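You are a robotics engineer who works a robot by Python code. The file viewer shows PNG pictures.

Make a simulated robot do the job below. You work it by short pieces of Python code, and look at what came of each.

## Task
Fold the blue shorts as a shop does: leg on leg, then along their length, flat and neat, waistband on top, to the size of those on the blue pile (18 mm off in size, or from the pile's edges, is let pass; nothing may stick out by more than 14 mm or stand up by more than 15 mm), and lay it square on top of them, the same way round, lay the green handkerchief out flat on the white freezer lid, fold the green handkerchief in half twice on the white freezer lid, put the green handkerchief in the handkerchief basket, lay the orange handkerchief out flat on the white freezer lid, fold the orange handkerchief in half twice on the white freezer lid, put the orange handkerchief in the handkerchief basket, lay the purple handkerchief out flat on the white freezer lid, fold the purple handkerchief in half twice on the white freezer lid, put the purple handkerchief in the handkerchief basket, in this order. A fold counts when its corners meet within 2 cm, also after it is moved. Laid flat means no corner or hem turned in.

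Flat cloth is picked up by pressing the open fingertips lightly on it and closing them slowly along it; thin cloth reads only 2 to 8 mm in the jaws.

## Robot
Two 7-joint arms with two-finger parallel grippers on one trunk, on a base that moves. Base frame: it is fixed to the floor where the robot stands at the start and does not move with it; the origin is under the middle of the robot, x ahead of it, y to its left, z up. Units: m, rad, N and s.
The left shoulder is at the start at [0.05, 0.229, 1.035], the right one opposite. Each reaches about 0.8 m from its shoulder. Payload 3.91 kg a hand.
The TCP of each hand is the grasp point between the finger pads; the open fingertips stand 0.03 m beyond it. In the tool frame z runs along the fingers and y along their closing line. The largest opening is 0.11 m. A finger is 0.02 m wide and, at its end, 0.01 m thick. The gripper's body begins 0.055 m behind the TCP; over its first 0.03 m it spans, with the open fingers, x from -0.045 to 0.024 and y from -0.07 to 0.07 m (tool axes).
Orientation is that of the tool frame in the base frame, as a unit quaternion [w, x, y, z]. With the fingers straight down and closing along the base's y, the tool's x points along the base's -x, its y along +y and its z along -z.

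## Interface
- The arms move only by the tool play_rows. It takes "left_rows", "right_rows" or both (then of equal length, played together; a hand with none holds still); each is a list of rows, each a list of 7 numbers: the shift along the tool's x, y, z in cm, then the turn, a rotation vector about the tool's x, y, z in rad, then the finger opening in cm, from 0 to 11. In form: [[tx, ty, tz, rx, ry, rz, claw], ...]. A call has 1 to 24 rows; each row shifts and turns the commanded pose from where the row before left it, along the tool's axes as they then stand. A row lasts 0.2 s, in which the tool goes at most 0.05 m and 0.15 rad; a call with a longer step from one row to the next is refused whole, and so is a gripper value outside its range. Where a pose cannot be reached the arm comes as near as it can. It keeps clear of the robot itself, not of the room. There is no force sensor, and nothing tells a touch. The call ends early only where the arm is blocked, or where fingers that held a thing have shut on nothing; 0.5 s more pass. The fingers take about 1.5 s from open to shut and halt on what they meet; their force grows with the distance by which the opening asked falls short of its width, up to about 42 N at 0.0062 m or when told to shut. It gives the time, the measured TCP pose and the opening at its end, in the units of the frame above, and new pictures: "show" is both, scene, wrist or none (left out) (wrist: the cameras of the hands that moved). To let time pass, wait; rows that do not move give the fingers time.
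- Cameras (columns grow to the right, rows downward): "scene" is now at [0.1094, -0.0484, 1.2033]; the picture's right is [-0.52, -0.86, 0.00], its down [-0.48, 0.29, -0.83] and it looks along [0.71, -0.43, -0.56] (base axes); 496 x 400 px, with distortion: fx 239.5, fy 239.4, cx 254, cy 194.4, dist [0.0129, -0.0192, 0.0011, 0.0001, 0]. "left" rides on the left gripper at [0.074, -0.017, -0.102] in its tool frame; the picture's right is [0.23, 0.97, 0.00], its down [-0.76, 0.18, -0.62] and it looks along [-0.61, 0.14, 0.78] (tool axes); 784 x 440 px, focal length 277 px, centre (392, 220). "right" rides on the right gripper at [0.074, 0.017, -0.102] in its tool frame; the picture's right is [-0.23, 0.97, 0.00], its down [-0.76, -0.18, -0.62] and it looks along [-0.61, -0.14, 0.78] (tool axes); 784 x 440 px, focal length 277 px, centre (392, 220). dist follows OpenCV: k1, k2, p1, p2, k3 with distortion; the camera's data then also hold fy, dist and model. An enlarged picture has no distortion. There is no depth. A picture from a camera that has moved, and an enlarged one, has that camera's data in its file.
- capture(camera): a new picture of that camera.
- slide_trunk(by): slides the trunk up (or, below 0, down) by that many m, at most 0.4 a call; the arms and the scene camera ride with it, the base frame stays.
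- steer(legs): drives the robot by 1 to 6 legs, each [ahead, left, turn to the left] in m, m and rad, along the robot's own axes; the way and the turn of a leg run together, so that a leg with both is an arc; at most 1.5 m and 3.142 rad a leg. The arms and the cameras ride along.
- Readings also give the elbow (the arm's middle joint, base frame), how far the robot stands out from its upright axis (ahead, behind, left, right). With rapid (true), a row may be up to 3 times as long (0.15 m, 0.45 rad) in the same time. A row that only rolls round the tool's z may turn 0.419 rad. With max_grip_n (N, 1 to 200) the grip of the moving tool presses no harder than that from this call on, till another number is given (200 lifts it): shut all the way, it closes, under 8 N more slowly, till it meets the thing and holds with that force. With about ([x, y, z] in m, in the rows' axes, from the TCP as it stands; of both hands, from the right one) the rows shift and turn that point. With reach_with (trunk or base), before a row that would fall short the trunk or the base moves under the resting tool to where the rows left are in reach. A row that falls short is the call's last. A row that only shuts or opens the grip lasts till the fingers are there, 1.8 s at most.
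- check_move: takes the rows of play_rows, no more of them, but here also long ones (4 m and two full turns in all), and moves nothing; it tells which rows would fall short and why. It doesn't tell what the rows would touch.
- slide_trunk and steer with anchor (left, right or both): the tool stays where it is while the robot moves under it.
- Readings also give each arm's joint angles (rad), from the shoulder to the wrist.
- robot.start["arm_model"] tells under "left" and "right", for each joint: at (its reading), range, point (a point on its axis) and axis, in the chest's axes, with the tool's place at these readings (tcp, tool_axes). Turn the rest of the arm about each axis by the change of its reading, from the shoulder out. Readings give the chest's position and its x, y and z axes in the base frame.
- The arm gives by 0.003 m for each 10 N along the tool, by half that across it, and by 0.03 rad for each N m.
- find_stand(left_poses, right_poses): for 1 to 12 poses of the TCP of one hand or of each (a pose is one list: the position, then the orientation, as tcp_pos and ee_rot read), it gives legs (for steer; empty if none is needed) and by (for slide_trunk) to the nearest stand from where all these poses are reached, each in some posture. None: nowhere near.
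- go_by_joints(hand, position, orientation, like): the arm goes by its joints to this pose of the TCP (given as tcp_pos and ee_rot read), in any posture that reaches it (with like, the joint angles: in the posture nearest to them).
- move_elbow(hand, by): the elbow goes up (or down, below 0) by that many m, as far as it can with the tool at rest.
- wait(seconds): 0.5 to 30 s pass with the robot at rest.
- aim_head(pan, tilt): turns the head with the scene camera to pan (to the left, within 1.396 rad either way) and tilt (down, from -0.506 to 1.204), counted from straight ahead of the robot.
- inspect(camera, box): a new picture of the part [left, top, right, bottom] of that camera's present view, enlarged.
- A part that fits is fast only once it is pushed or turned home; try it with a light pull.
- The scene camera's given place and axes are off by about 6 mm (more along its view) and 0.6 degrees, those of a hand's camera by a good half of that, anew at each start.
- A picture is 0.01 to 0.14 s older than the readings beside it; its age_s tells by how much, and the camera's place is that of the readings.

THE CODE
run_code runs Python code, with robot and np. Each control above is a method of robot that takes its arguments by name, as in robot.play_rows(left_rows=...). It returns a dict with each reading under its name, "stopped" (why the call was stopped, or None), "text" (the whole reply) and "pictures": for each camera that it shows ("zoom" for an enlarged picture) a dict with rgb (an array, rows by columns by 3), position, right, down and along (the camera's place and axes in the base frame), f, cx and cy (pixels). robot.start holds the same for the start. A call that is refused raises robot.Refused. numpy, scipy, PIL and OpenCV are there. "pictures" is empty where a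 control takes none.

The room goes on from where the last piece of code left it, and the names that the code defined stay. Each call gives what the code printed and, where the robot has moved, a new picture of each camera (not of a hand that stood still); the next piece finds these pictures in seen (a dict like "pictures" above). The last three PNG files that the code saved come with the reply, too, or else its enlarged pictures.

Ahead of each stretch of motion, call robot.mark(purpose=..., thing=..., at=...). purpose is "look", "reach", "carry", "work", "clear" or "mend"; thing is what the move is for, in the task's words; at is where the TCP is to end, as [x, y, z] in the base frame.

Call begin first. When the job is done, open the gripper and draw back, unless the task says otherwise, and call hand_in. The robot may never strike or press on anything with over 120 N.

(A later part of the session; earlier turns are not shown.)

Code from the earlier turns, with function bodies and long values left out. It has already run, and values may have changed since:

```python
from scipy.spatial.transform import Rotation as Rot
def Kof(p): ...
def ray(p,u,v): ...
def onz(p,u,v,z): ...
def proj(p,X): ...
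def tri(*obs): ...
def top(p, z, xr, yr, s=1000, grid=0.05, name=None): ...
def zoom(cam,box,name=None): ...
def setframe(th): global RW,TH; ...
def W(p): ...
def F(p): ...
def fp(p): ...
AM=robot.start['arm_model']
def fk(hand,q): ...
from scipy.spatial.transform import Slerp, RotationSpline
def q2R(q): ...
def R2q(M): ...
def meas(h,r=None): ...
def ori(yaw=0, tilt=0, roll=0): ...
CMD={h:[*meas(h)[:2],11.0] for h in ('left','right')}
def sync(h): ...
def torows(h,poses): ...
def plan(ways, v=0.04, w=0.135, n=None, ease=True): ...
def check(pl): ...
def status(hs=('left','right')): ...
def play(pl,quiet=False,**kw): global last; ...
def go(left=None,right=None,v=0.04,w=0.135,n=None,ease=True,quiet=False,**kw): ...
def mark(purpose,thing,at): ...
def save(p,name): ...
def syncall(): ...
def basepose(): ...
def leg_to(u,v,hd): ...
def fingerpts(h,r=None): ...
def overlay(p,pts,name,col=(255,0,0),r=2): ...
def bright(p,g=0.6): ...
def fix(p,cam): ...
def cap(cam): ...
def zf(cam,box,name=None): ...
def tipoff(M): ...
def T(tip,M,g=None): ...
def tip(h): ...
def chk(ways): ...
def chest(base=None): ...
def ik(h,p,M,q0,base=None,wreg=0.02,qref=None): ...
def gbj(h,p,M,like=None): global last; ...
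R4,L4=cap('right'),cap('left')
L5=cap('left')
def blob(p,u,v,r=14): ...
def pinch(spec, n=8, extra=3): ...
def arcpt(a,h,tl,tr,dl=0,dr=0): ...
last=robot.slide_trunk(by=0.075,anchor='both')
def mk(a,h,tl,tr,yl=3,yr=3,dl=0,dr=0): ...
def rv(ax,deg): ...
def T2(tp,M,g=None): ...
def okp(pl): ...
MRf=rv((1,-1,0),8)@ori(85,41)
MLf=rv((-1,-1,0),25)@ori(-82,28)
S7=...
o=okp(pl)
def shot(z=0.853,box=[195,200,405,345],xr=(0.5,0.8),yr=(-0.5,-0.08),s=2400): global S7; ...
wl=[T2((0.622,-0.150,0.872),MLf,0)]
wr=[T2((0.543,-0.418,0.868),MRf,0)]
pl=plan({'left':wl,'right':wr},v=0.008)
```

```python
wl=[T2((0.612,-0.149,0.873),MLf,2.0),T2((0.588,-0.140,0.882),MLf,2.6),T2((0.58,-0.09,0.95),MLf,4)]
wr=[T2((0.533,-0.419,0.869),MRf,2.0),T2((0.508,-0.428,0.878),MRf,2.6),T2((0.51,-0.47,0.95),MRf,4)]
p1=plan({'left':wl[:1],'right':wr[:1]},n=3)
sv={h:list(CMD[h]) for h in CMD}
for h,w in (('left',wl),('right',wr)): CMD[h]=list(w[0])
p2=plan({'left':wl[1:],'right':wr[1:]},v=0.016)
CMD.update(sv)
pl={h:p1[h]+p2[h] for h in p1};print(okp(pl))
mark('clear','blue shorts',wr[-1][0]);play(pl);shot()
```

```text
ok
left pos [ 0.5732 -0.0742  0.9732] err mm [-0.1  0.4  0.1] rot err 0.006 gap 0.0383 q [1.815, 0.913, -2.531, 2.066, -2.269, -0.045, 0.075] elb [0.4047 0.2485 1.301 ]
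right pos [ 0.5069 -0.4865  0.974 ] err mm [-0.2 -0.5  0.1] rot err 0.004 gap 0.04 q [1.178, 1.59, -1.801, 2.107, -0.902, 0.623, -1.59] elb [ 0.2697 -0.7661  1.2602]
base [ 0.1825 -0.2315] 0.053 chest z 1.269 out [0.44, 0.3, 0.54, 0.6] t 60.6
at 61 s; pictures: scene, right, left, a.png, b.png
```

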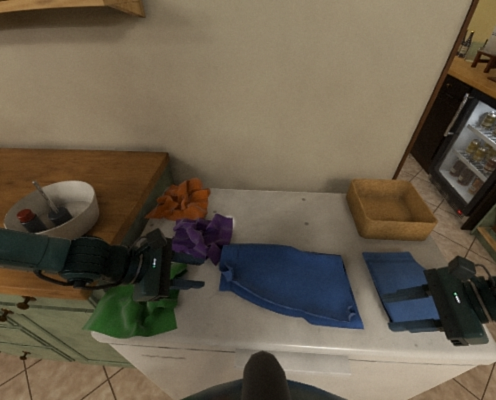

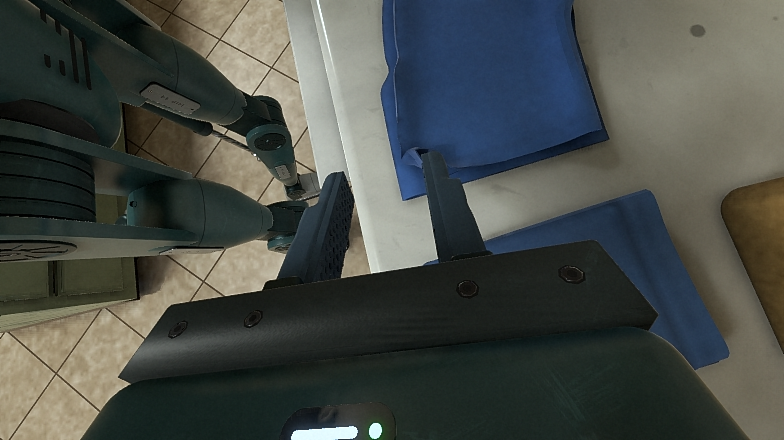

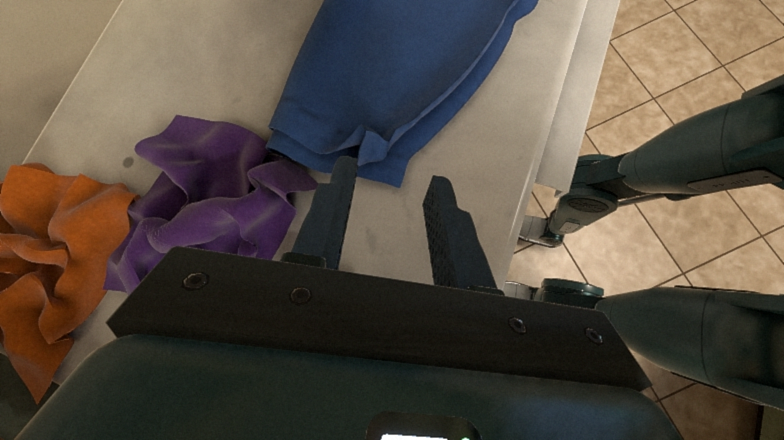

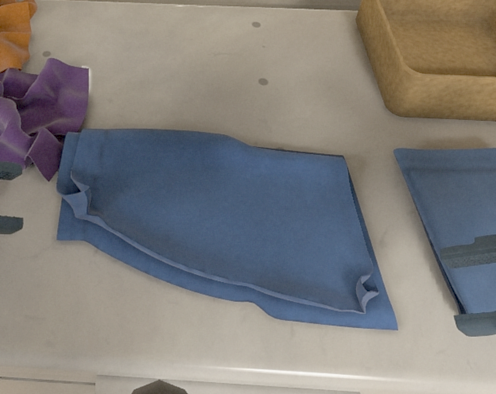

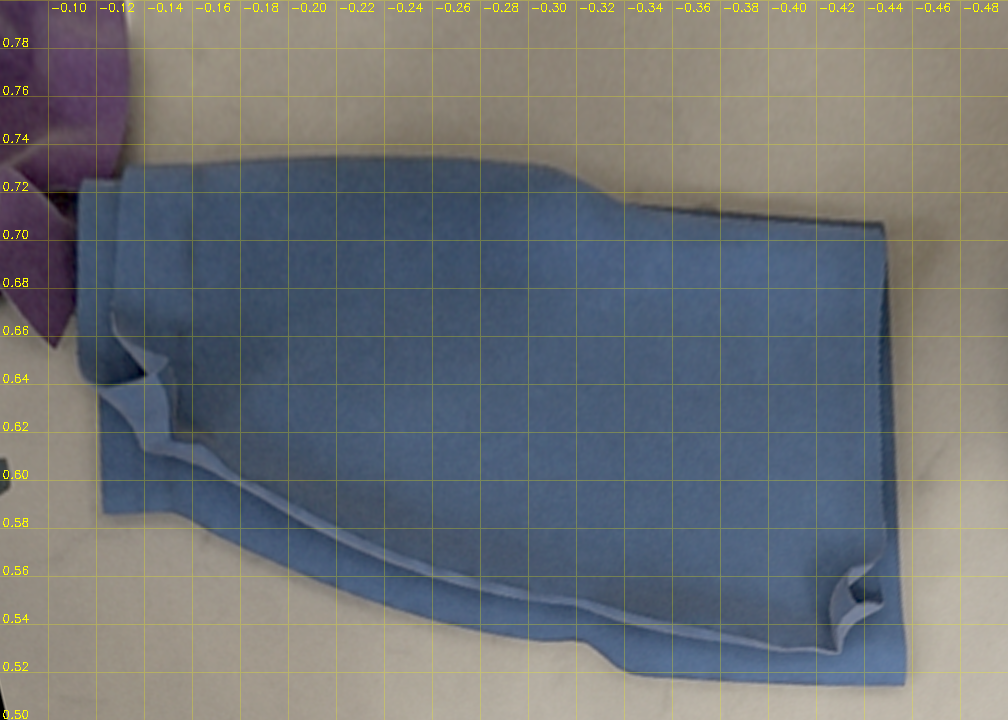

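```python
save(bright(zf('left',[260,90,460,203])),'a.png');save(bright(zf('right',[340,90,540,203])),'b.png');save(bright(zf('scene',[208,236,291,303])),'c.png')
```

```text
at 61 s; pictures: a.png, b.png, c.png
```

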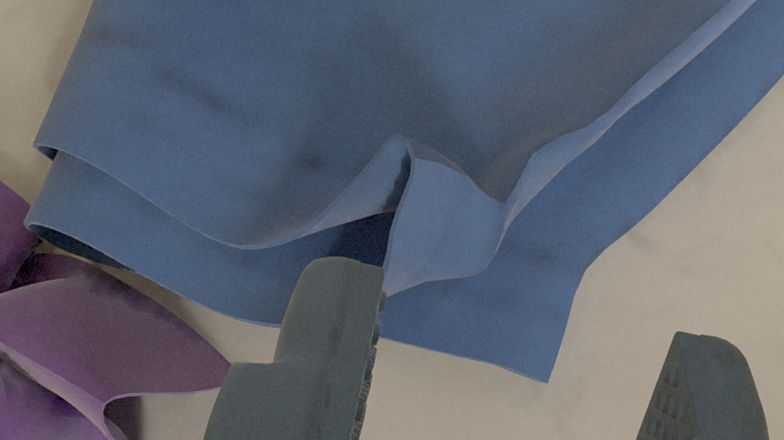

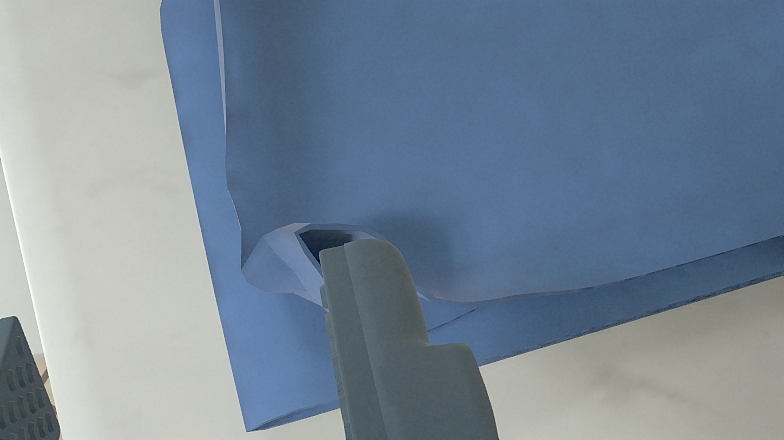

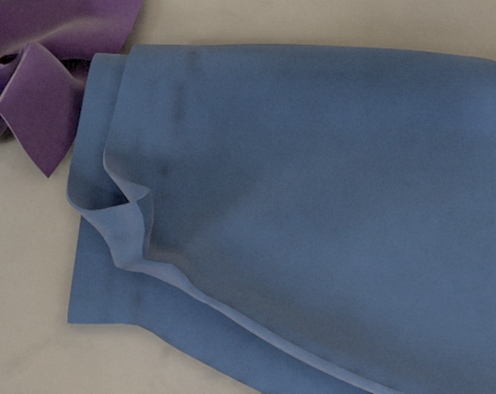

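```python
HIST=[]
def snap(tag):
    d={c:cap(c) for c in ('scene','left','right')};d['tag']=tag;d['r']=last;HIST.append(d);return d['scene'],d['left'],d['right']
S8,L8,R8=snap('after fold1')
print('dot left-left',tri((L4,274,130),(L8,127.5,162)),tri((L5,264,125),(L8,127.5,162)))
zl=zf('left',[260,90,460,203]);zs=zf('scene',[208,236,291,303]);zr=zf('right',[340,90,540,203]);zs2=zf('scene',[300,270,383,337]);save(bright(zs2),'a.png')
print('peak',tri((zl,411,147),(zs,130,203)))
print('bottom waist corner',tri((zl,547,381),(zs,67,322)),onz(zl,547,381,0.852),onz(zs,67,322,0.847))
print('inner loop',tri((zl,26,222),(zs,92,54)),'outer loop',tri((zl,35,145),(zs,128,46)))
print('hem bottom corner',onz(zr,246,431,0.844))
```

```text
dot left-left (array([ 0.8709, -0.0624,  0.851 ]), [0.0002, 0.0002]) (array([ 0.8715, -0.0623,  0.8505]), [0.0002, 0.0002])
peak (array([ 0.6262, -0.1491,  0.8905]), [0.0052, 0.0052])
bottom waist corner (array([ 0.592 , -0.1231,  0.8457]), [0.0026, 0.0026]) [ 0.5931 -0.1229  0.852 ] [ 0.589  -0.1219  0.847 ]
inner loop (array([ 0.7163, -0.1161,  0.8694]), [0.0038, 0.0038]) outer loop (array([ 0.7191, -0.1334,  0.8736]), [0.0041, 0.0041])
hem bottom corner [ 0.5192 -0.4533  0.844 ]
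at 61 s; pictures: a.png
```

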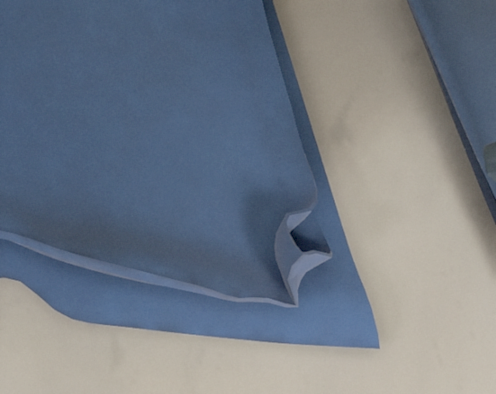

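```python
MLs=ori(-110,5);MRs=ori(126,5)
A0=np.array([0.676,-0.159]);B0=np.array([0.587,-0.394])
pl=plan({'left':[T((0.665,-0.145,0.925),ori(-105,12),0.6),T((*A0,0.885),MLs,0.6),T((*A0,0.8615),MLs,0.6)],
         'right':[T((0.575,-0.41,0.92),ori(120,12),0.6),T((*B0,0.875),MRs,0.6),T((*B0,0.851),MRs,0.6)]},v=0.018,w=0.12)
o=okp(pl);print(o)
if o=='ok':
    mark('mend','blue shorts',pl['left'][-1][0]);play(pl);print(tip('left'),tip('right'));shot()
```

```text
left hand would fall short: row 2, 3, 4, 5, 6, 7, 8 (row 2: joint 3, 5 at its end (1 is at the shoulder); short by 0.016 m and 0.087 rad; another post
at 61 s; pictures: scene
```

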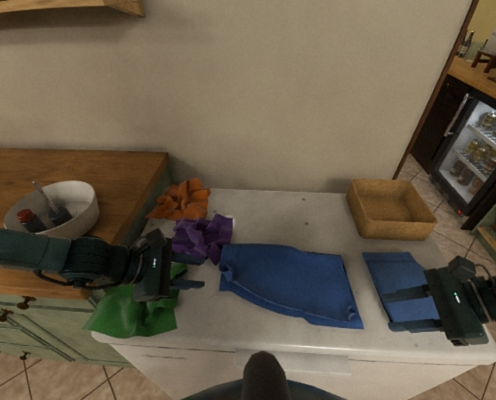

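```python
def jways(h,p,M,qguess,g=None,k=5):
    q0=np.array(last[h+'_joint angles']);qt,e1,e2,_=ik(h,p,M,np.array(qguess,float));c,C=chest()
    print(h,'q',qt,round(e1,4),round(e2,4));out=[]
    p0,M0=CMD[h][0],CMD[h][1]
    for s in np.linspace(0,1,k+1)[1:]:
        a,B,_,_=fk(h,q0+(qt-q0)*s);out.append((c+C@a,C@B,g))
    out[-1]=(np.array(p),M,g);return out
tl=T((0.672,-0.155,0.915),MLs,0.6)
wl=jways('left',tl[0],tl[1],[1.4,0.5,-1.9,1.6,-0.7,0.8,-1.5],0.6,4)
for w in wl: print(w[0],w[1][:,2])
wl+= [T((*A0,0.885),MLs,0.6),T((*A0,0.8615),MLs,0.6)]
p0,M0,_=CMD['right'];tr=T((0.583,-0.398,0.905),MRs,0.6)
sl=Slerp([0,1],Rot.from_matrix([M0,MRs]))
wr=[(p0+(tr[0]-p0)*s,sl(s).as_matrix(),0.6) for s in (.25,.5,.75,1)]+[T((*B0,0.875),MRs,0.6),T((*B0,0.851),MRs,0.6)]
pl=plan({'left':wl,'right':wr},v=0.018,w=0.12);print(len(pl['left']),okp(pl))
```

```text
left q [ 1.7398  0.1556 -2.3033  1.3757 -1.1142  0.8831 -0.9925] 0.0 0.0001
[ 0.6324 -0.0633  0.9454] [ 0.3353 -0.4862 -0.807 ]
[ 0.6705 -0.0715  0.9336] [ 0.2857 -0.2897 -0.9135]
[ 0.6835 -0.1037  0.9342] [ 0.1607 -0.1495 -0.9756]
[ 0.6702 -0.1599  0.9456] [-0.0298 -0.0819 -0.9962]
15 ok
at 61 s; pictures: scene
```

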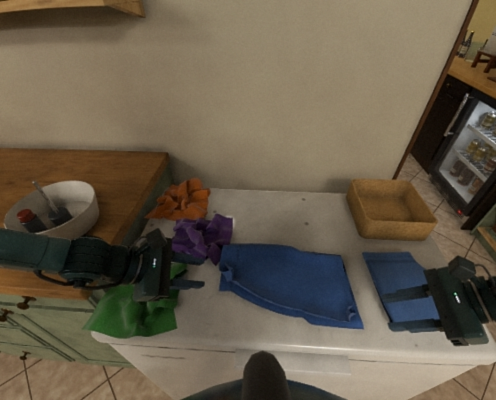

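```python
wl=[(w[0]+np.array([0,0,0.014*(i<3)]),w[1],w[2]) for i,w in enumerate(wl)]
pl=plan({'left':wl,'right':wr},v=0.018,w=0.12);o=okp(pl);print(o)
if o=='ok':
    mark('mend','blue shorts',pl['left'][-1][0]);play(pl);print(tip('left'),tip('right'));shot()
```

```text
ok
left pos [ 0.6747 -0.1644  0.892 ] err mm [ 0.5 -0.5 -0.1] rot err 0.003 gap 0.0061 q [1.513, 0.175, -2.138, 1.244, -1.344, 0.956, -0.97] elb [0.5246 0.0541 1.239 ]
right pos [ 0.5831 -0.3895  0.8818] err mm [-0.8  0.3  0.2] rot err 0.002 gap 0.0061 q [1.354, 0.763, -1.95, 1.822, -1.798, 1.066, -1.025] elb [ 0.483  -0.646   1.2099]
base [ 0.1827 -0.2315] 0.053 chest z 1.2678 out [0.56, 0.3, 0.34, 0.5] t 64.2
[ 0.6765 -0.1596  0.8614] [ 0.5861 -0.3937  0.8512]
at 64 s; pictures: scene, right, left, a.png, b.png
```

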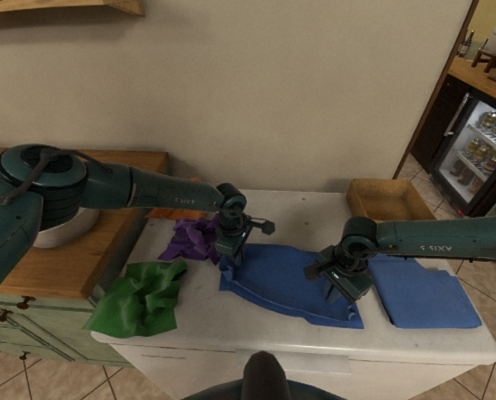

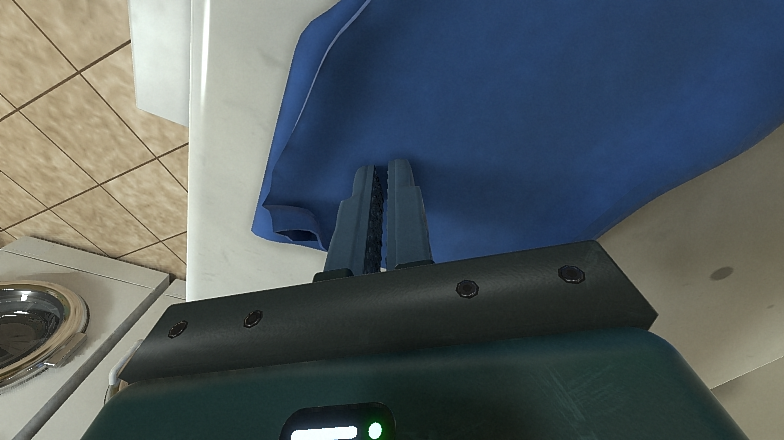

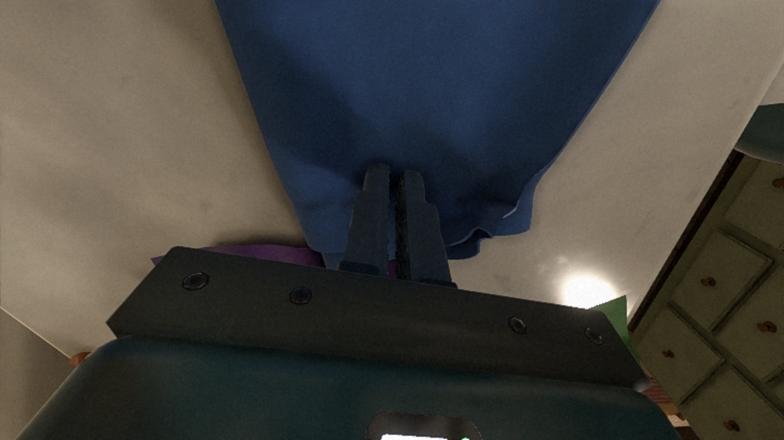

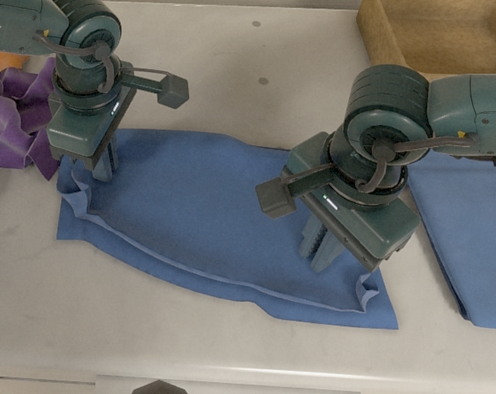

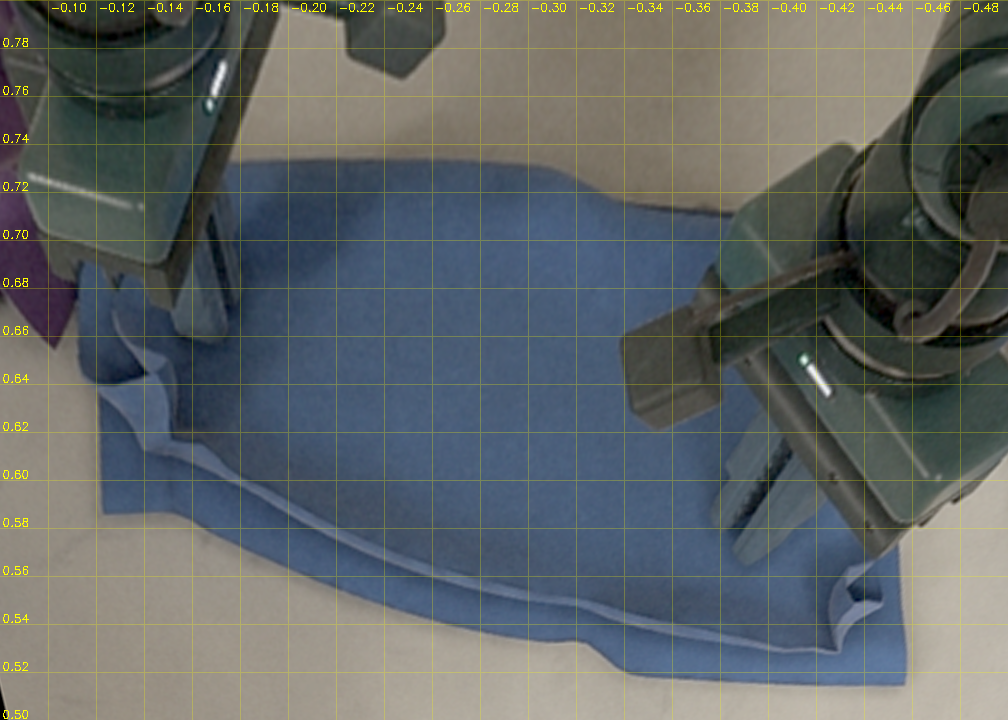

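```python
def touch(hs,step=0.003,maxn=5,thr=0.0011):
    done={h:None for h in hs}
    for i in range(maxn):
        act=[h for h in hs if done[h] is None]
        if not act: break
        play({h:[(CMD[h][0]-np.array([0,0,step]),CMD[h][1],CMD[h][2])] for h in act},quiet=True)
        for h in act:
            e=meas(h)[0][2]-CMD[h][0][2];print(h,'tip',tip(h),'err',round(e*1000,1))
            if e>thr: done[h]=tip(h)[2]
    return done
print(touch(['left','right']))
```

```text
left tip [ 0.6766 -0.1589  0.8592] err 0.6
right tip [ 0.5863 -0.3937  0.8493] err 1.3
left tip [ 0.6769 -0.1594  0.8579] err 2.3
{'left': np.float64(0.8578596280709003), 'right': np.float64(0.8493466173129924)}
at 65 s; pictures: scene, left
```

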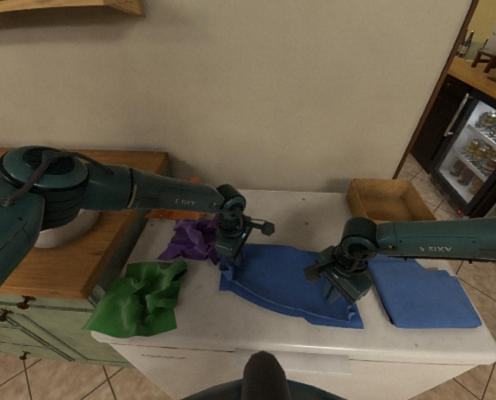

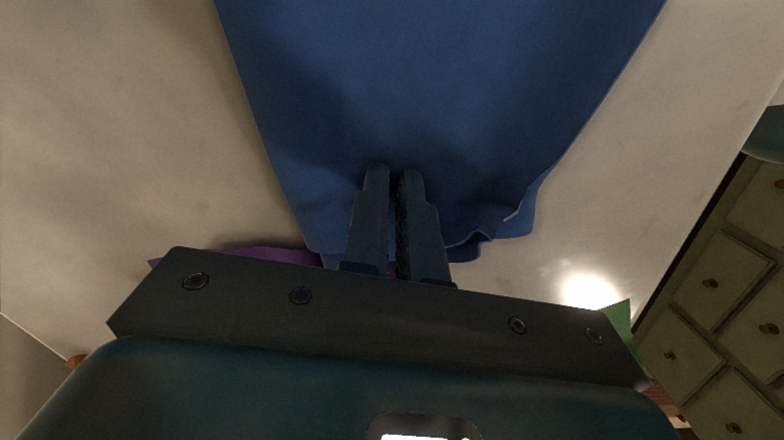

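```python
def spread_rows(h,sgn,g1,n=11,lift=0.0012,dz=0.0):
    # sgn: which finger (along tool y) travels; the other stays in place
    p0,M0,g0=CMD[h];fs=p0+M0@np.array([0,-sgn*(g0/200+0.005),0.03]);rows=[]
    for i in range(1,n+1):
        s=i/n;g=g0+(g1-g0)*s
        M=M0@Rot.from_euler('x',-sgn*lift/(g1/100)*min(1,2*s)).as_matrix()
        rows.append((fs+np.array([0,0,dz])-M@np.array([0,-sgn*(g/200+0.005),0.03]),M,g))
    return rows
pl={'left':spread_rows('left',1,9.0,dz=0.0007),'right':spread_rows('right',-1,9.0)}
for h,s in (('left',1),('right',-1)):
    p,M,g=pl[h][-1];print(h,p+M@np.array([0,s*(g/200+0.005),0.03]),p+M@np.array([0,-s*(g/200+0.005),0.03]))
mark('mend','blue shorts',pl['left'][-1][0]);play(pl);shot()
```

```text
left [ 0.5869 -0.1348  0.8582] [ 0.6808 -0.1691  0.8569]
right [ 0.5081 -0.4418  0.85  ] [ 0.5889 -0.383   0.8487]
left pos [ 0.6371 -0.1512  0.8887] err mm [ 1.9 -1.6  1.3] rot err 0.004 gap 0.0899 q [1.546, 0.253, -2.18, 1.438, -1.41, 0.906, -0.853] elb [0.5202 0.0779 1.2489]
right pos [ 0.5507 -0.4133  0.8799] err mm [0.4 0.9 0.7] rot err 0.003 gap 0.0905 q [1.344, 0.867, -1.977, 1.944, -1.866, 1.059, -0.99] elb [ 0.462  -0.6701  1.212 ]
base [ 0.1827 -0.2315] 0.053 chest z 1.2678 out [0.52, 0.3, 0.36, 0.52] t 67.9
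at 68 s; pictures: scene, right, left, a.png, b.png
```

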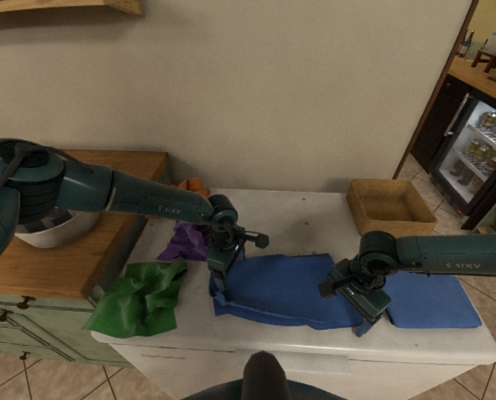

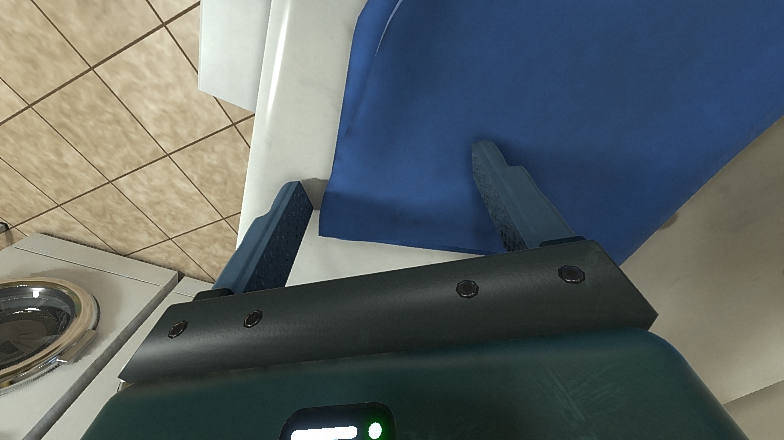

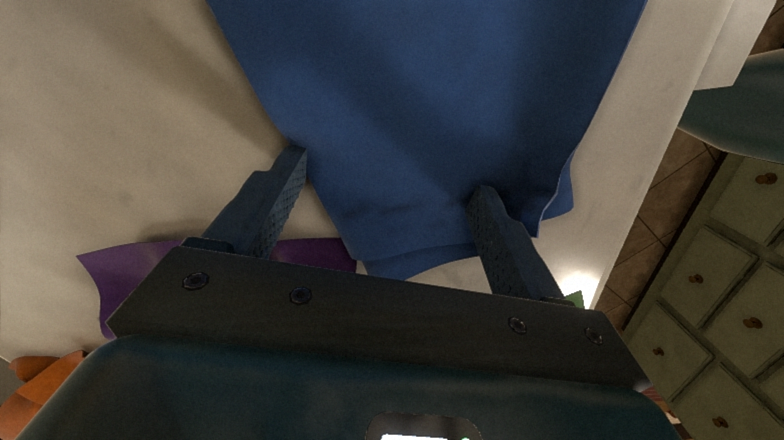

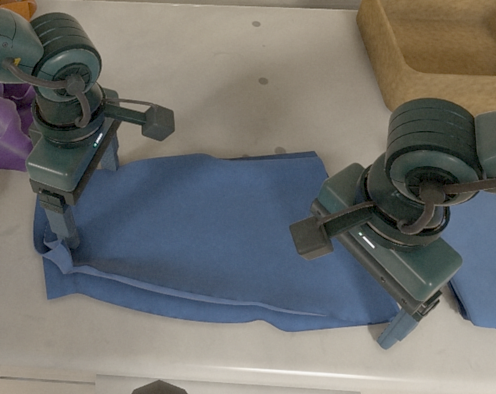

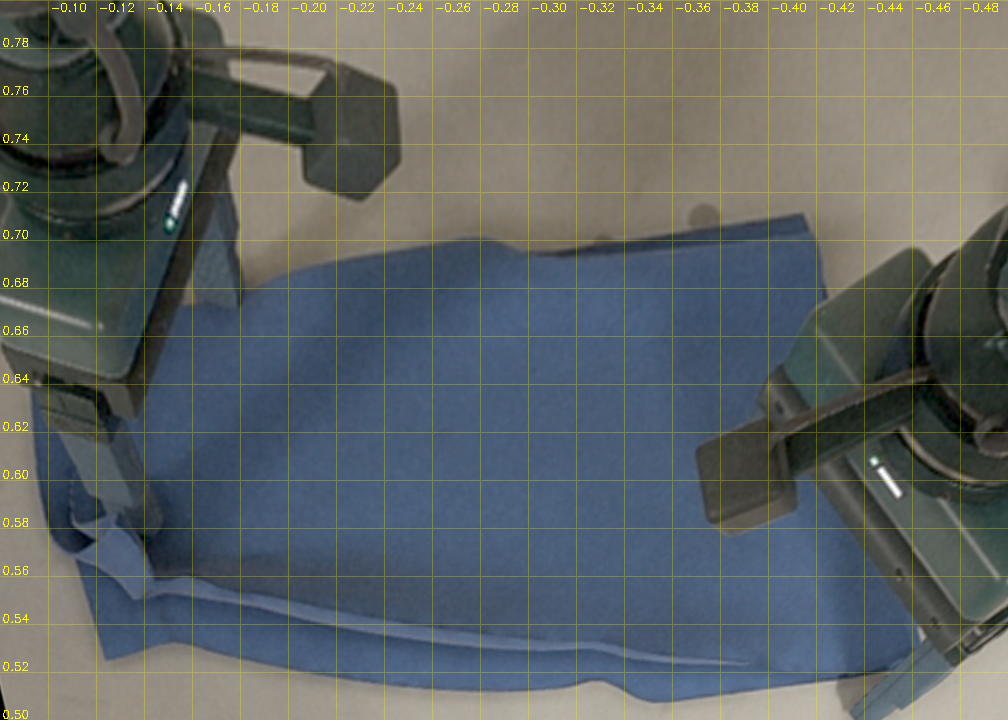

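```python
def from_tips(fa,fb,tilt=0):
    # fa: centre of the end face of the -y finger, fb: of the +y finger
    fa,fb=np.array(fa,float),np.array(fb,float);d=fb-fa;Ld=np.linalg.norm(d);y=d/Ld
    z=np.array([0,0,-1.]);z=z-y*(z@y);z/=np.linalg.norm(z);M=np.stack([np.cross(y,z),y,z],1)@Rot.from_euler('y',tilt,degrees=True).as_matrix()
    return ((fa+fb)/2-0.03*M[:,2],M,(Ld-0.01)*100)
def tips(h):
    p,M,g=meas(h);return p+M@np.array([0,-g/2-0.005,0.03]),p+M@np.array([0,g/2+0.005,0.03])
print(tips('left'))
pin=np.array([0.622,-0.138]);dv=np.array([-0.99,0.12])
zc=0.858
wl=[from_tips((0.681,-0.169,0.872),(0.589,-0.136,0.870)),from_tips((*pin,0.870),(*(pin+dv*0.035),0.873)),from_tips((*pin,zc-0.002),(*(pin+dv*0.035),zc+0.0012))]
pR,MRn,_=CMD['right']
wr=[(pR+[0,0,0.015],MRn,9),(pR+[0.0,0.0,0.04],MRn,7),(pR+[0,0.0,0.06],MRn,5)]
sv={h:list(CMD[h]) for h in CMD};pl={'left':[],'right':[]}
for a,b,n in zip(wl,wr,(2,5,3)):
    q=plan({'left':[a],'right':[b]},n=n,ease=False)
    for h in pl: pl[h]+=q[h];CMD[h]=list(q[h][-1])
CMD.update(sv);print(okp(pl))
mark('mend','blue shorts',pl['left'][-1][0]);play(pl);print(tips('left'));shot()
```

```text
(array([ 0.6827, -0.1706,  0.8581]), array([ 0.5888, -0.1366,  0.8595]))
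ok
left pos [ 0.6083 -0.1365  0.8896] err mm [ 0.9 -0.2  2.1] rot err 0.006 gap 0.0252 q [1.583, 0.248, -2.231, 1.527, -1.431, 0.96, -0.538] elb [0.5206 0.0771 1.261 ]
right pos [ 0.549  -0.4135  0.9395] err mm [-1.3  0.8  0.3] rot err 0.003 gap 0.0502 q [1.463, 0.929, -1.937, 2.058, -1.77, 1.168, -0.983] elb [ 0.4539 -0.6837  1.2399]
base [ 0.1825 -0.2315] 0.053 chest z 1.2692 out [0.5, 0.3, 0.36, 0.53] t 70.3
(array([ 0.6232, -0.1382,  0.8582]), array([ 0.5883, -0.134 ,  0.8612]))
at 70 s; pictures: scene, right, left, a.png, b.png
```

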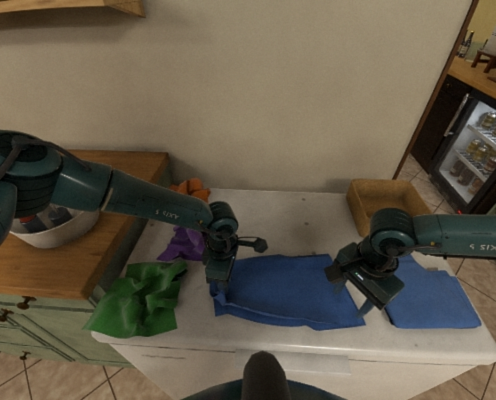

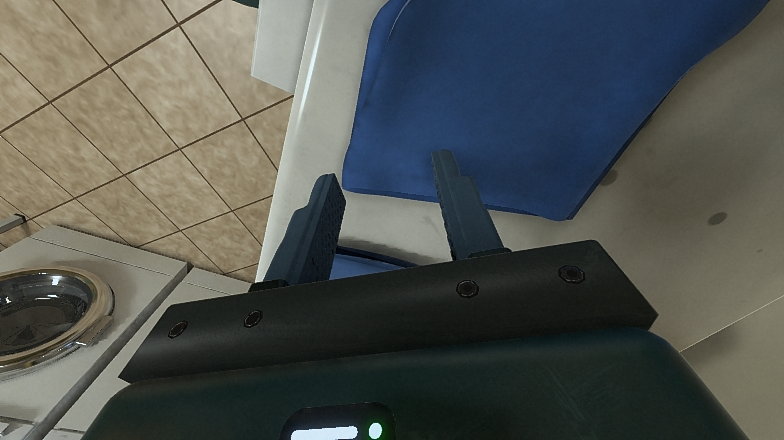

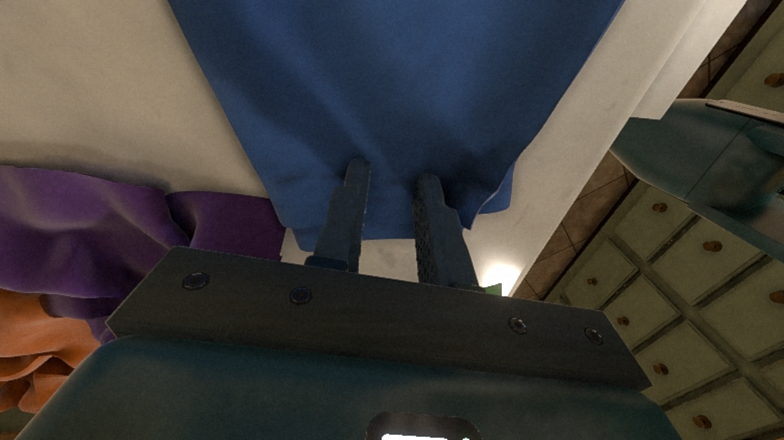

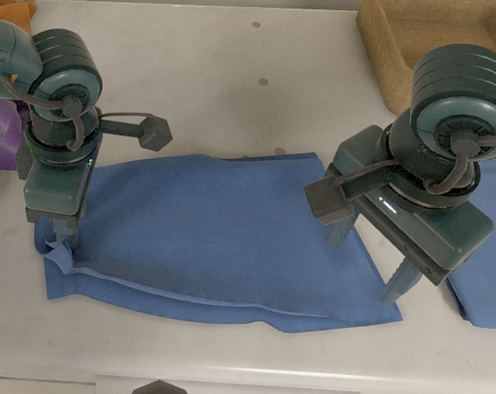

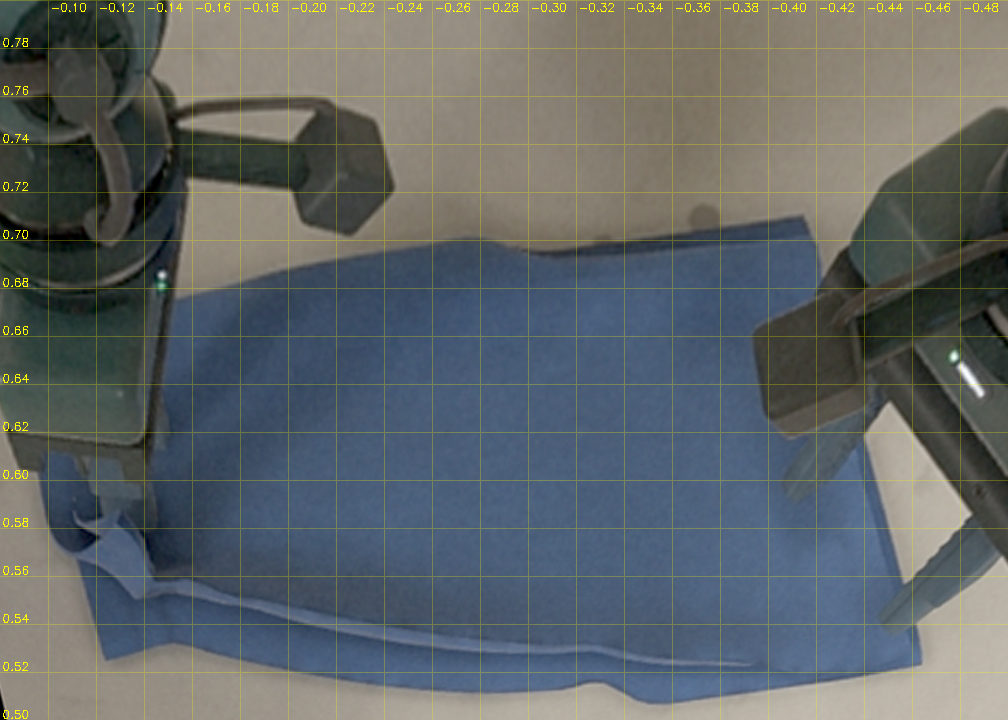

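```python
rows=[]
for i in range(1,11):
    Ld=0.035+(0.105-0.035)*i/10
    rows.append(from_tips((*pin,zc-0.0028),(*(pin+dv*Ld),zc+0.0005)))
mark('mend','blue shorts',rows[-1][0]);play({'left':rows});print(tips('left'));shot(xr=(0.48,0.78))
```

```text
left pos [ 0.5731 -0.1328  0.8886] err mm [ 2.2 -0.9  1.8] rot err 0.014 gap 0.0951 q [1.581, 0.321, -2.227, 1.73, -1.656, 0.93, -0.312] elb [0.5145 0.098  1.2611]
base [ 0.1827 -0.2315] 0.053 chest z 1.2696 out [0.46, 0.3, 0.38, 0.53] t 72.7
(array([ 0.6248, -0.139 ,  0.8577]), array([ 0.5204, -0.1265,  0.8595]))
at 73 s; pictures: scene, left, a.png, b.png
```

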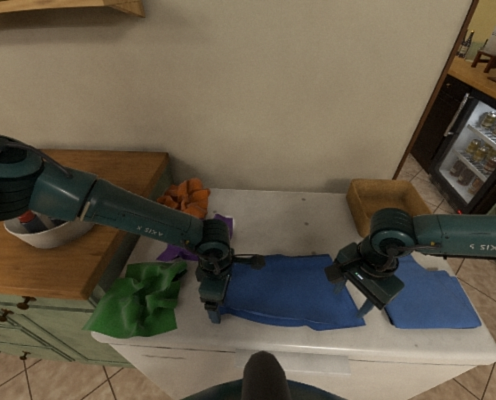

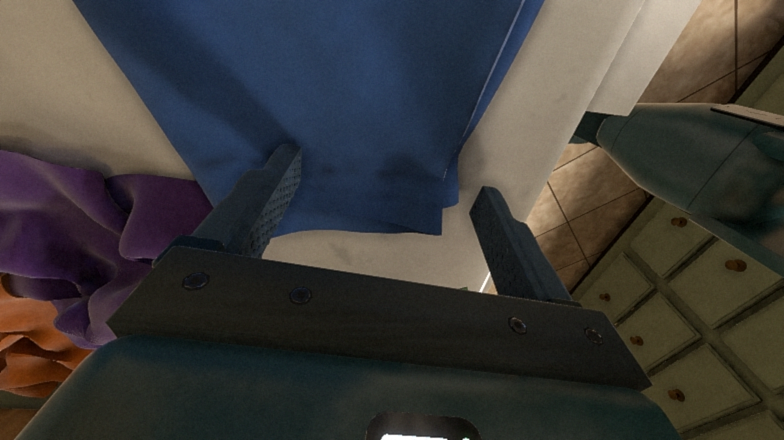

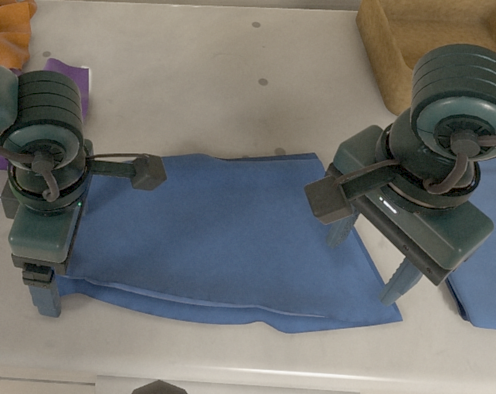

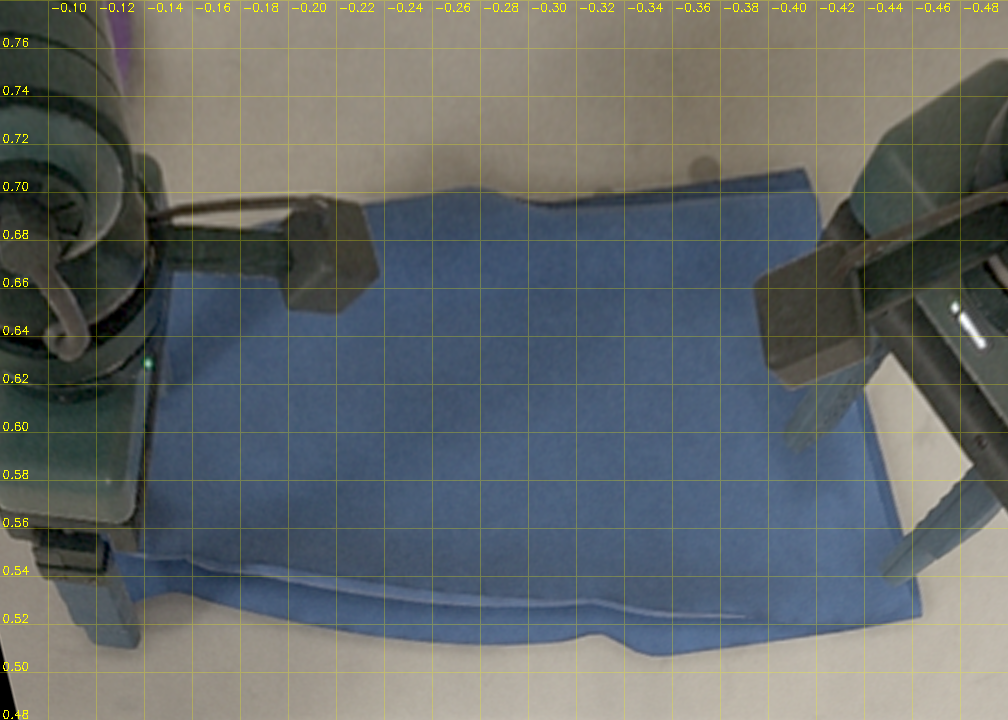

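```python
S9,L9,R9=snap('after stroke')
zl=zf('left',[240,60,560,240]);save(bright(zl,0.5),'a.png')
top(bright(zl,0.5),0.856,(0.5,0.7),(-0.3,-0.07),s=4000,grid=0.02,name='b.png');
```

```text
at 73 s; pictures: a.png, b.png
```

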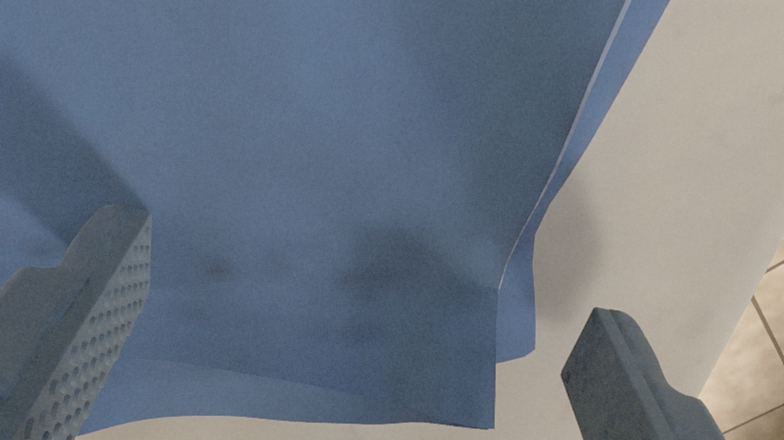

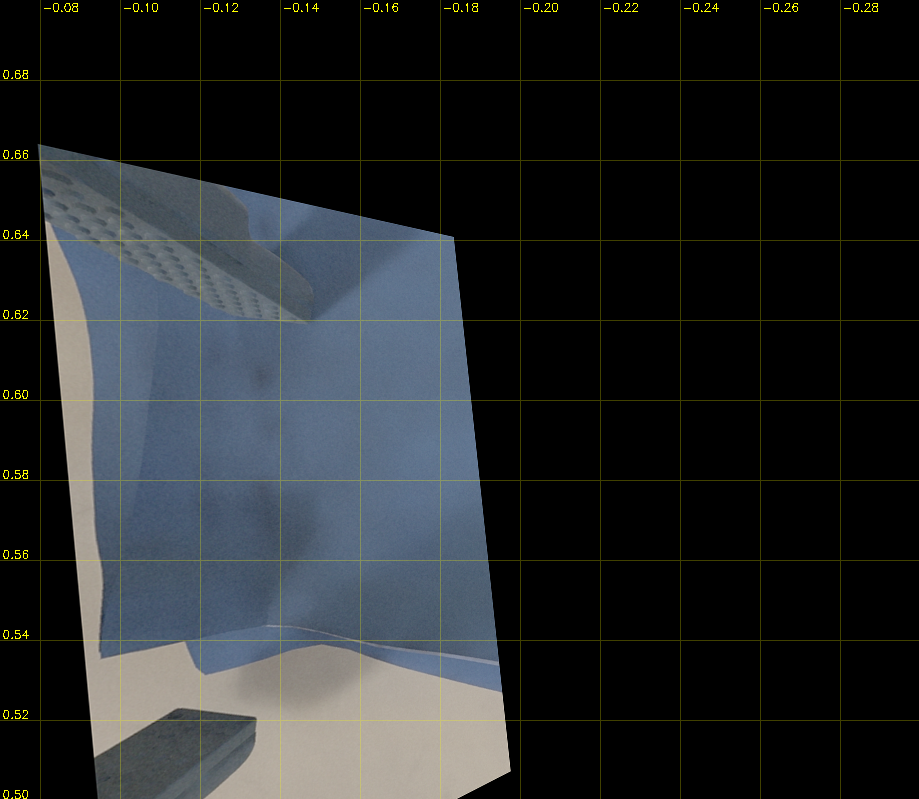

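```python
def margin(h,q):
    lo,hi=np.array(AM[h]['range']).T;return np.minimum(q-lo,hi-q).min()
GUESS=[[1.5,0.4,-2.0,1.6,-1.3,1.0,-1.0],[1.3,0.7,-1.6,1.8,-1.9,1.2,1.0],[1.8,0.6,-2.0,1.5,-0.8,1.3,-2.0],[1.0,0.4,-1.2,1.6,-2.0,1.3,2.0]]
def best(h,pose,base=None):
    out=[]
    for g in GUESS:
        q,e1,e2,el=ik(h,pose[0],pose[1],np.array(g),base,wreg=0.03)
        if e1<0.002 and e2<0.01: out.append((margin(h,q),q,el))
    if not out: return None
    m,q,el=max(out,key=lambda a:a[0]);return round(m,2),np.round(q,2),np.round(el,2)
for base in [None,(0.18,-0.23,0.05,1.18),(0.18,-0.23,-0.35,1.22),(0.18,-0.10,-0.5,1.22),(0.17,0.0,-0.7,1.22)]:
    print(base)
    for tl,tr in [(25,45),(35,35)]:
        print(' L',tl,best('left',T((0.64,-0.135,0.855),ori(-170,tl)),base))
        print(' R',tr,best('right',T((0.553,-0.15,0.845),ori(10,tr)),base))
print('place')
for base in [(0.17,-0.55,0.0,1.22),(0.17,-0.45,-0.2,1.22)]:
    for u,z in [(0.68,1.22),(0.5,1.06),(0.70,0.89)]:
        print(base,u,z,best('left',T((u,-0.52,z),ori(-87,33)),base),best('right',T((u,-0.61,z),ori(93,37)),base))
```

```text
None
 L 25 (np.float64(0.58), array([ 1.32,  0.18, -1.91,  0.96, -1.21,  1.4 , -2.31]), array([0.51, 0.05, 1.19]))
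 R 45 (np.float64(0.46), array([ 0.74,  0.15, -1.71,  1.77, -0.08, -1.54, -1.52]), array([ 0.45, -0.47,  1.04]))
 L 35 (np.float64(0.41), array([ 1.31,  0.01, -2.09,  0.6 , -0.9 ,  1.56, -2.54]), array([0.52, 0.  , 1.18]))
 R 35 (np.float64(0.45), array([ 1.14,  0.05, -1.99,  1.76,  0.43, -1.42, -1.24]), array([ 0.52, -0.44,  1.13]))
(0.18, -0.23, 0.05, 1.18)
 L 25 (np.float64(0.5), array([ 1.49,  0.27, -1.85,  1.15, -1.15,  1.51, -2.2 ]), array([0.52, 0.08, 1.15]))
 R 45 (np.float64(0.31), array([ 1.13,  0.1 , -1.84,  1.98,  0.28, -1.7 , -1.32]), array([ 0.52, -0.45,  1.04]))
 L 35 (np.float64(0.41), array([ 1.52,  0.13, -2.05,  0.89, -0.85,  1.6 , -2.39]), array([0.53, 0.04, 1.15]))
 R 35 (np.float64(0.27), array([ 1.22,  0.1 , -1.79,  1.95, -2.59,  1.61,  1.8 ]), array([ 0.53, -0.45,  1.07]))
(0.18, -0.23, -0.35, 1.22)
 L 25 (np.float64(0.59), array([ 1.49,  0.87, -1.98,  1.59, -1.2 ,  1.27, -2.04]), array([0.58, 0.11, 1.19]))
 R 45 (np.float64(0.21), array([ 0.98, -0.19, -1.88,  1.67,  0.18, -1.42, -1.58]), array([ 0.41, -0.47,  1.05]))
 L 35 (np.float64(0.58), array([ 1.4 ,  0.82, -1.89,  1.4 , -1.06,  1.42, -2.18]), array([0.59, 0.09, 1.17]))
 R 35 (np.float64(0.17), array([ 1.08, -0.23, -1.84,  1.61, -2.67,  1.38,  1.51]), array([ 0.42, -0.47,  1.07]))
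(0.18, -0.1, -0.5, 1.22)
 L 25 (np.float64(0.63), array([ 1.46,  0.75, -1.93,  1.54, -1.18,  1.21, -1.83]), array([0.64, 0.14, 1.19]))
 R 45 (np.float64(0.44), array([ 1.23,  0.04, -2.03,  1.89,  0.24, -1.19, -1.51]), array([ 0.37, -0.46,  1.11]))
 L 35 (np.float64(0.66), array([ 1.37,  0.72, -1.84,  1.37, -1.03,  1.34, -1.99]), array([0.63, 0.13, 1.17]))
 R 35 (np.float64(0.24), array([ 1.57, -0.16, -2.22,  1.83,  0.63, -0.97, -1.32]), array([ 0.41, -0.41,  1.21]))
(0.17, 0.0, -0.7, 1.22)
 L 25 (np.float64(0.66), array([ 1.45,  0.77, -1.91,  1.47, -1.15,  1.17, -1.74]), array([0.66, 0.15, 1.18]))
 R 45 (np.float64(0.4), array([ 1.43,  0.06, -2.16,  1.82,  0.29, -0.82, -1.52]), array([ 0.29, -0.41,  1.16]))
 L 35 (np.float64(0.71), array([ 1.35,  0.75, -1.81,  1.3 , -1.  ,  1.29, -1.9 ]), array([0.66, 0.14, 1.16]))
 R 35 (np.float64(0.33), array([ 1.21,  0.13, -1.84,  1.75, -2.53,  0.98,  1.06]), array([ 0.27, -0.41,  1.11]))
place
(0.17, -0.55, 0.0, 1.22) 0.68 1.22 (np.float64(0.69), array([ 2.01,  0.49, -1.64,  1.36, -0.88,  1.32, -0.63]), array([ 0.48, -0.19,  1.34])) (np.float64(0.64), array([ 1.96,  0.57, -1.59,  1.34, -0.83,  1.37, -0.81]), array([ 0.47, -0.93,  1.32]))
(0.17, -0.55, 0.0, 1.22) 0.5 1.06 (np.float64(0.23), array([ 1.89,  0.79, -1.8 ,  2.29, -1.36,  0.85, -0.08]), array([ 0.44, -0.11,  1.29])) (np.float64(0.23), array([ 1.85,  0.94, -1.8 ,  2.28, -1.2 ,  0.86, -0.41]), array([ 0.41, -1.02,  1.27]))
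(0.17, -0.55, 0.0, 1.22) 0.7 0.89 (np.float64(0.88), array([ 1.15,  0.47, -1.35,  1.35, -1.54,  1.07, -0.79]), array([ 0.48, -0.2 ,  1.11])) (np.float64(0.86), array([ 1.08,  0.52, -1.24,  1.3 , -1.45,  1.15, -1.04]), array([ 0.47, -0.92,  1.09]))
(0.17, -0.45, -0.2, 1.22) 0.68 1.22 (np.float64(0.79), array([ 2.06,  0.53, -1.69,  1.45, -0.95,  1.21, -0.4 ]), array([ 0.53, -0.15,  1.35])) (np.float64(0.55), array([ 2.09,  0.4 , -1.93,  1.06, -0.48,  1.45, -1.22]), array([ 0.41, -0.84,  1.36]))
(0.17, -0.45, -0.2, 1.22) 0.5 1.06 (np.float64(0.22), array([ 1.89,  0.65, -1.78,  2.29, -1.58,  0.85,  0.36]), array([ 0.54, -0.11,  1.3 ])) (np.float64(0.41), array([ 1.78,  0.97, -1.74,  2.1 , -1.  ,  1.04, -0.85]), array([ 0.31, -0.96,  1.26]))
(0.17, -0.45, -0.2, 1.22) 0.7 0.89 (np.float64(0.93), array([ 1.18,  0.53, -1.43,  1.45, -1.63,  0.95, -0.51]), array([ 0.54, -0.15,  1.12])) (np.float64(0.78), array([ 1.35,  0.38, -1.68,  0.99, -0.97,  1.13, -1.44]), array([ 0.44, -0.84,  1.15]))
at 73 s; pictures: none, as the robot has not moved
```

```python
def seq(steps):
    # steps: list of (ways, kwargs) planned one after another, joined into one plan
    sv={h:list(CMD[h]) for h in CMD};hs=set().union(*[s[0].keys() for s in steps]);pl={h:[] for h in hs}
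    for ways,kw in steps:
        q=plan(ways,**kw) if not kw.get('raw') else ways
        n=len(next(iter(q.values())))
        for h in hs:
            pl[h]+= list(q[h]) if h in q else [tuple(CMD[h])]*n
            CMD[h]=list(pl[h][-1])
    CMD.update(sv);return pl
def stroke(pin,dv,zc,L0,L1,moving,tilt,n=9,press=0.0028,up=0.0006):
    rows=[]
    for i in range(n+1):
        Ld=L0+(L1-L0)*i/n;a=(*pin,zc-press);b=(*(np.array(pin)+np.array(dv)*Ld),zc+up)
        rows.append(from_tips(a,b,tilt) if moving>0 else from_tips(b,a,tilt))
    return rows
st=stroke((0.592,-0.296),(-0.995,-0.1),0.851,0.032,0.10,-1,10)
pL,MLn,_=CMD['left']
up=lambda w,dz,g=None:(w[0]+np.array([0,0,dz]),w[1],w[2] if g is None else g)
hovL=T((0.665,-0.10,0.955),ori(-168,30),4.5)
pl=seq([({'left':[(pL+[0,0,0.025],MLn,9.5),T((0.62,-0.115,0.94),ori(-125,15),7),hovL],
          'right':[(CMD['right'][0]+[0.003,0.02,0],ori(120,6),4),up(st[0],0.035),st[0]]},dict(v=0.022,w=0.12)),
        ({'right':st[1:]},dict(raw=True))])
o=okp(pl);print(o,len(pl['left']))
if o=='ok':
    mark('mend','blue shorts',st[-1][0]);play(pl);print(tips('right'));shot(xr=(0.48,0.78),yr=(-0.48,-0.06))
```

```text
ok 22
right pos [ 0.5446 -0.3053  0.881 ] err mm [0.8 0.8 1.6] rot err 0.008 gap 0.0905 q [1.283, 0.623, -1.906, 1.899, -1.904, 1.023, -0.258] elb [ 0.5021 -0.6095  1.187 ]
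left pos [ 0.6726 -0.0988  0.9851] err mm [ 0.5 -0.3 -0.4] rot err 0.005 gap 0.0452 q [1.485, 0.248, -1.862, 0.93, -1.068, 1.632, -2.349] elb [0.5199 0.0733 1.2361]
base [ 0.1827 -0.2315] 0.053 chest z 1.2683 out [0.65, 0.3, 0.36, 0.46] t 77.4
(array([ 0.4933, -0.3053,  0.8529]), array([ 0.5932, -0.2949,  0.8501]))
at 77 s; pictures: scene, right, left, a.png, b.png
```

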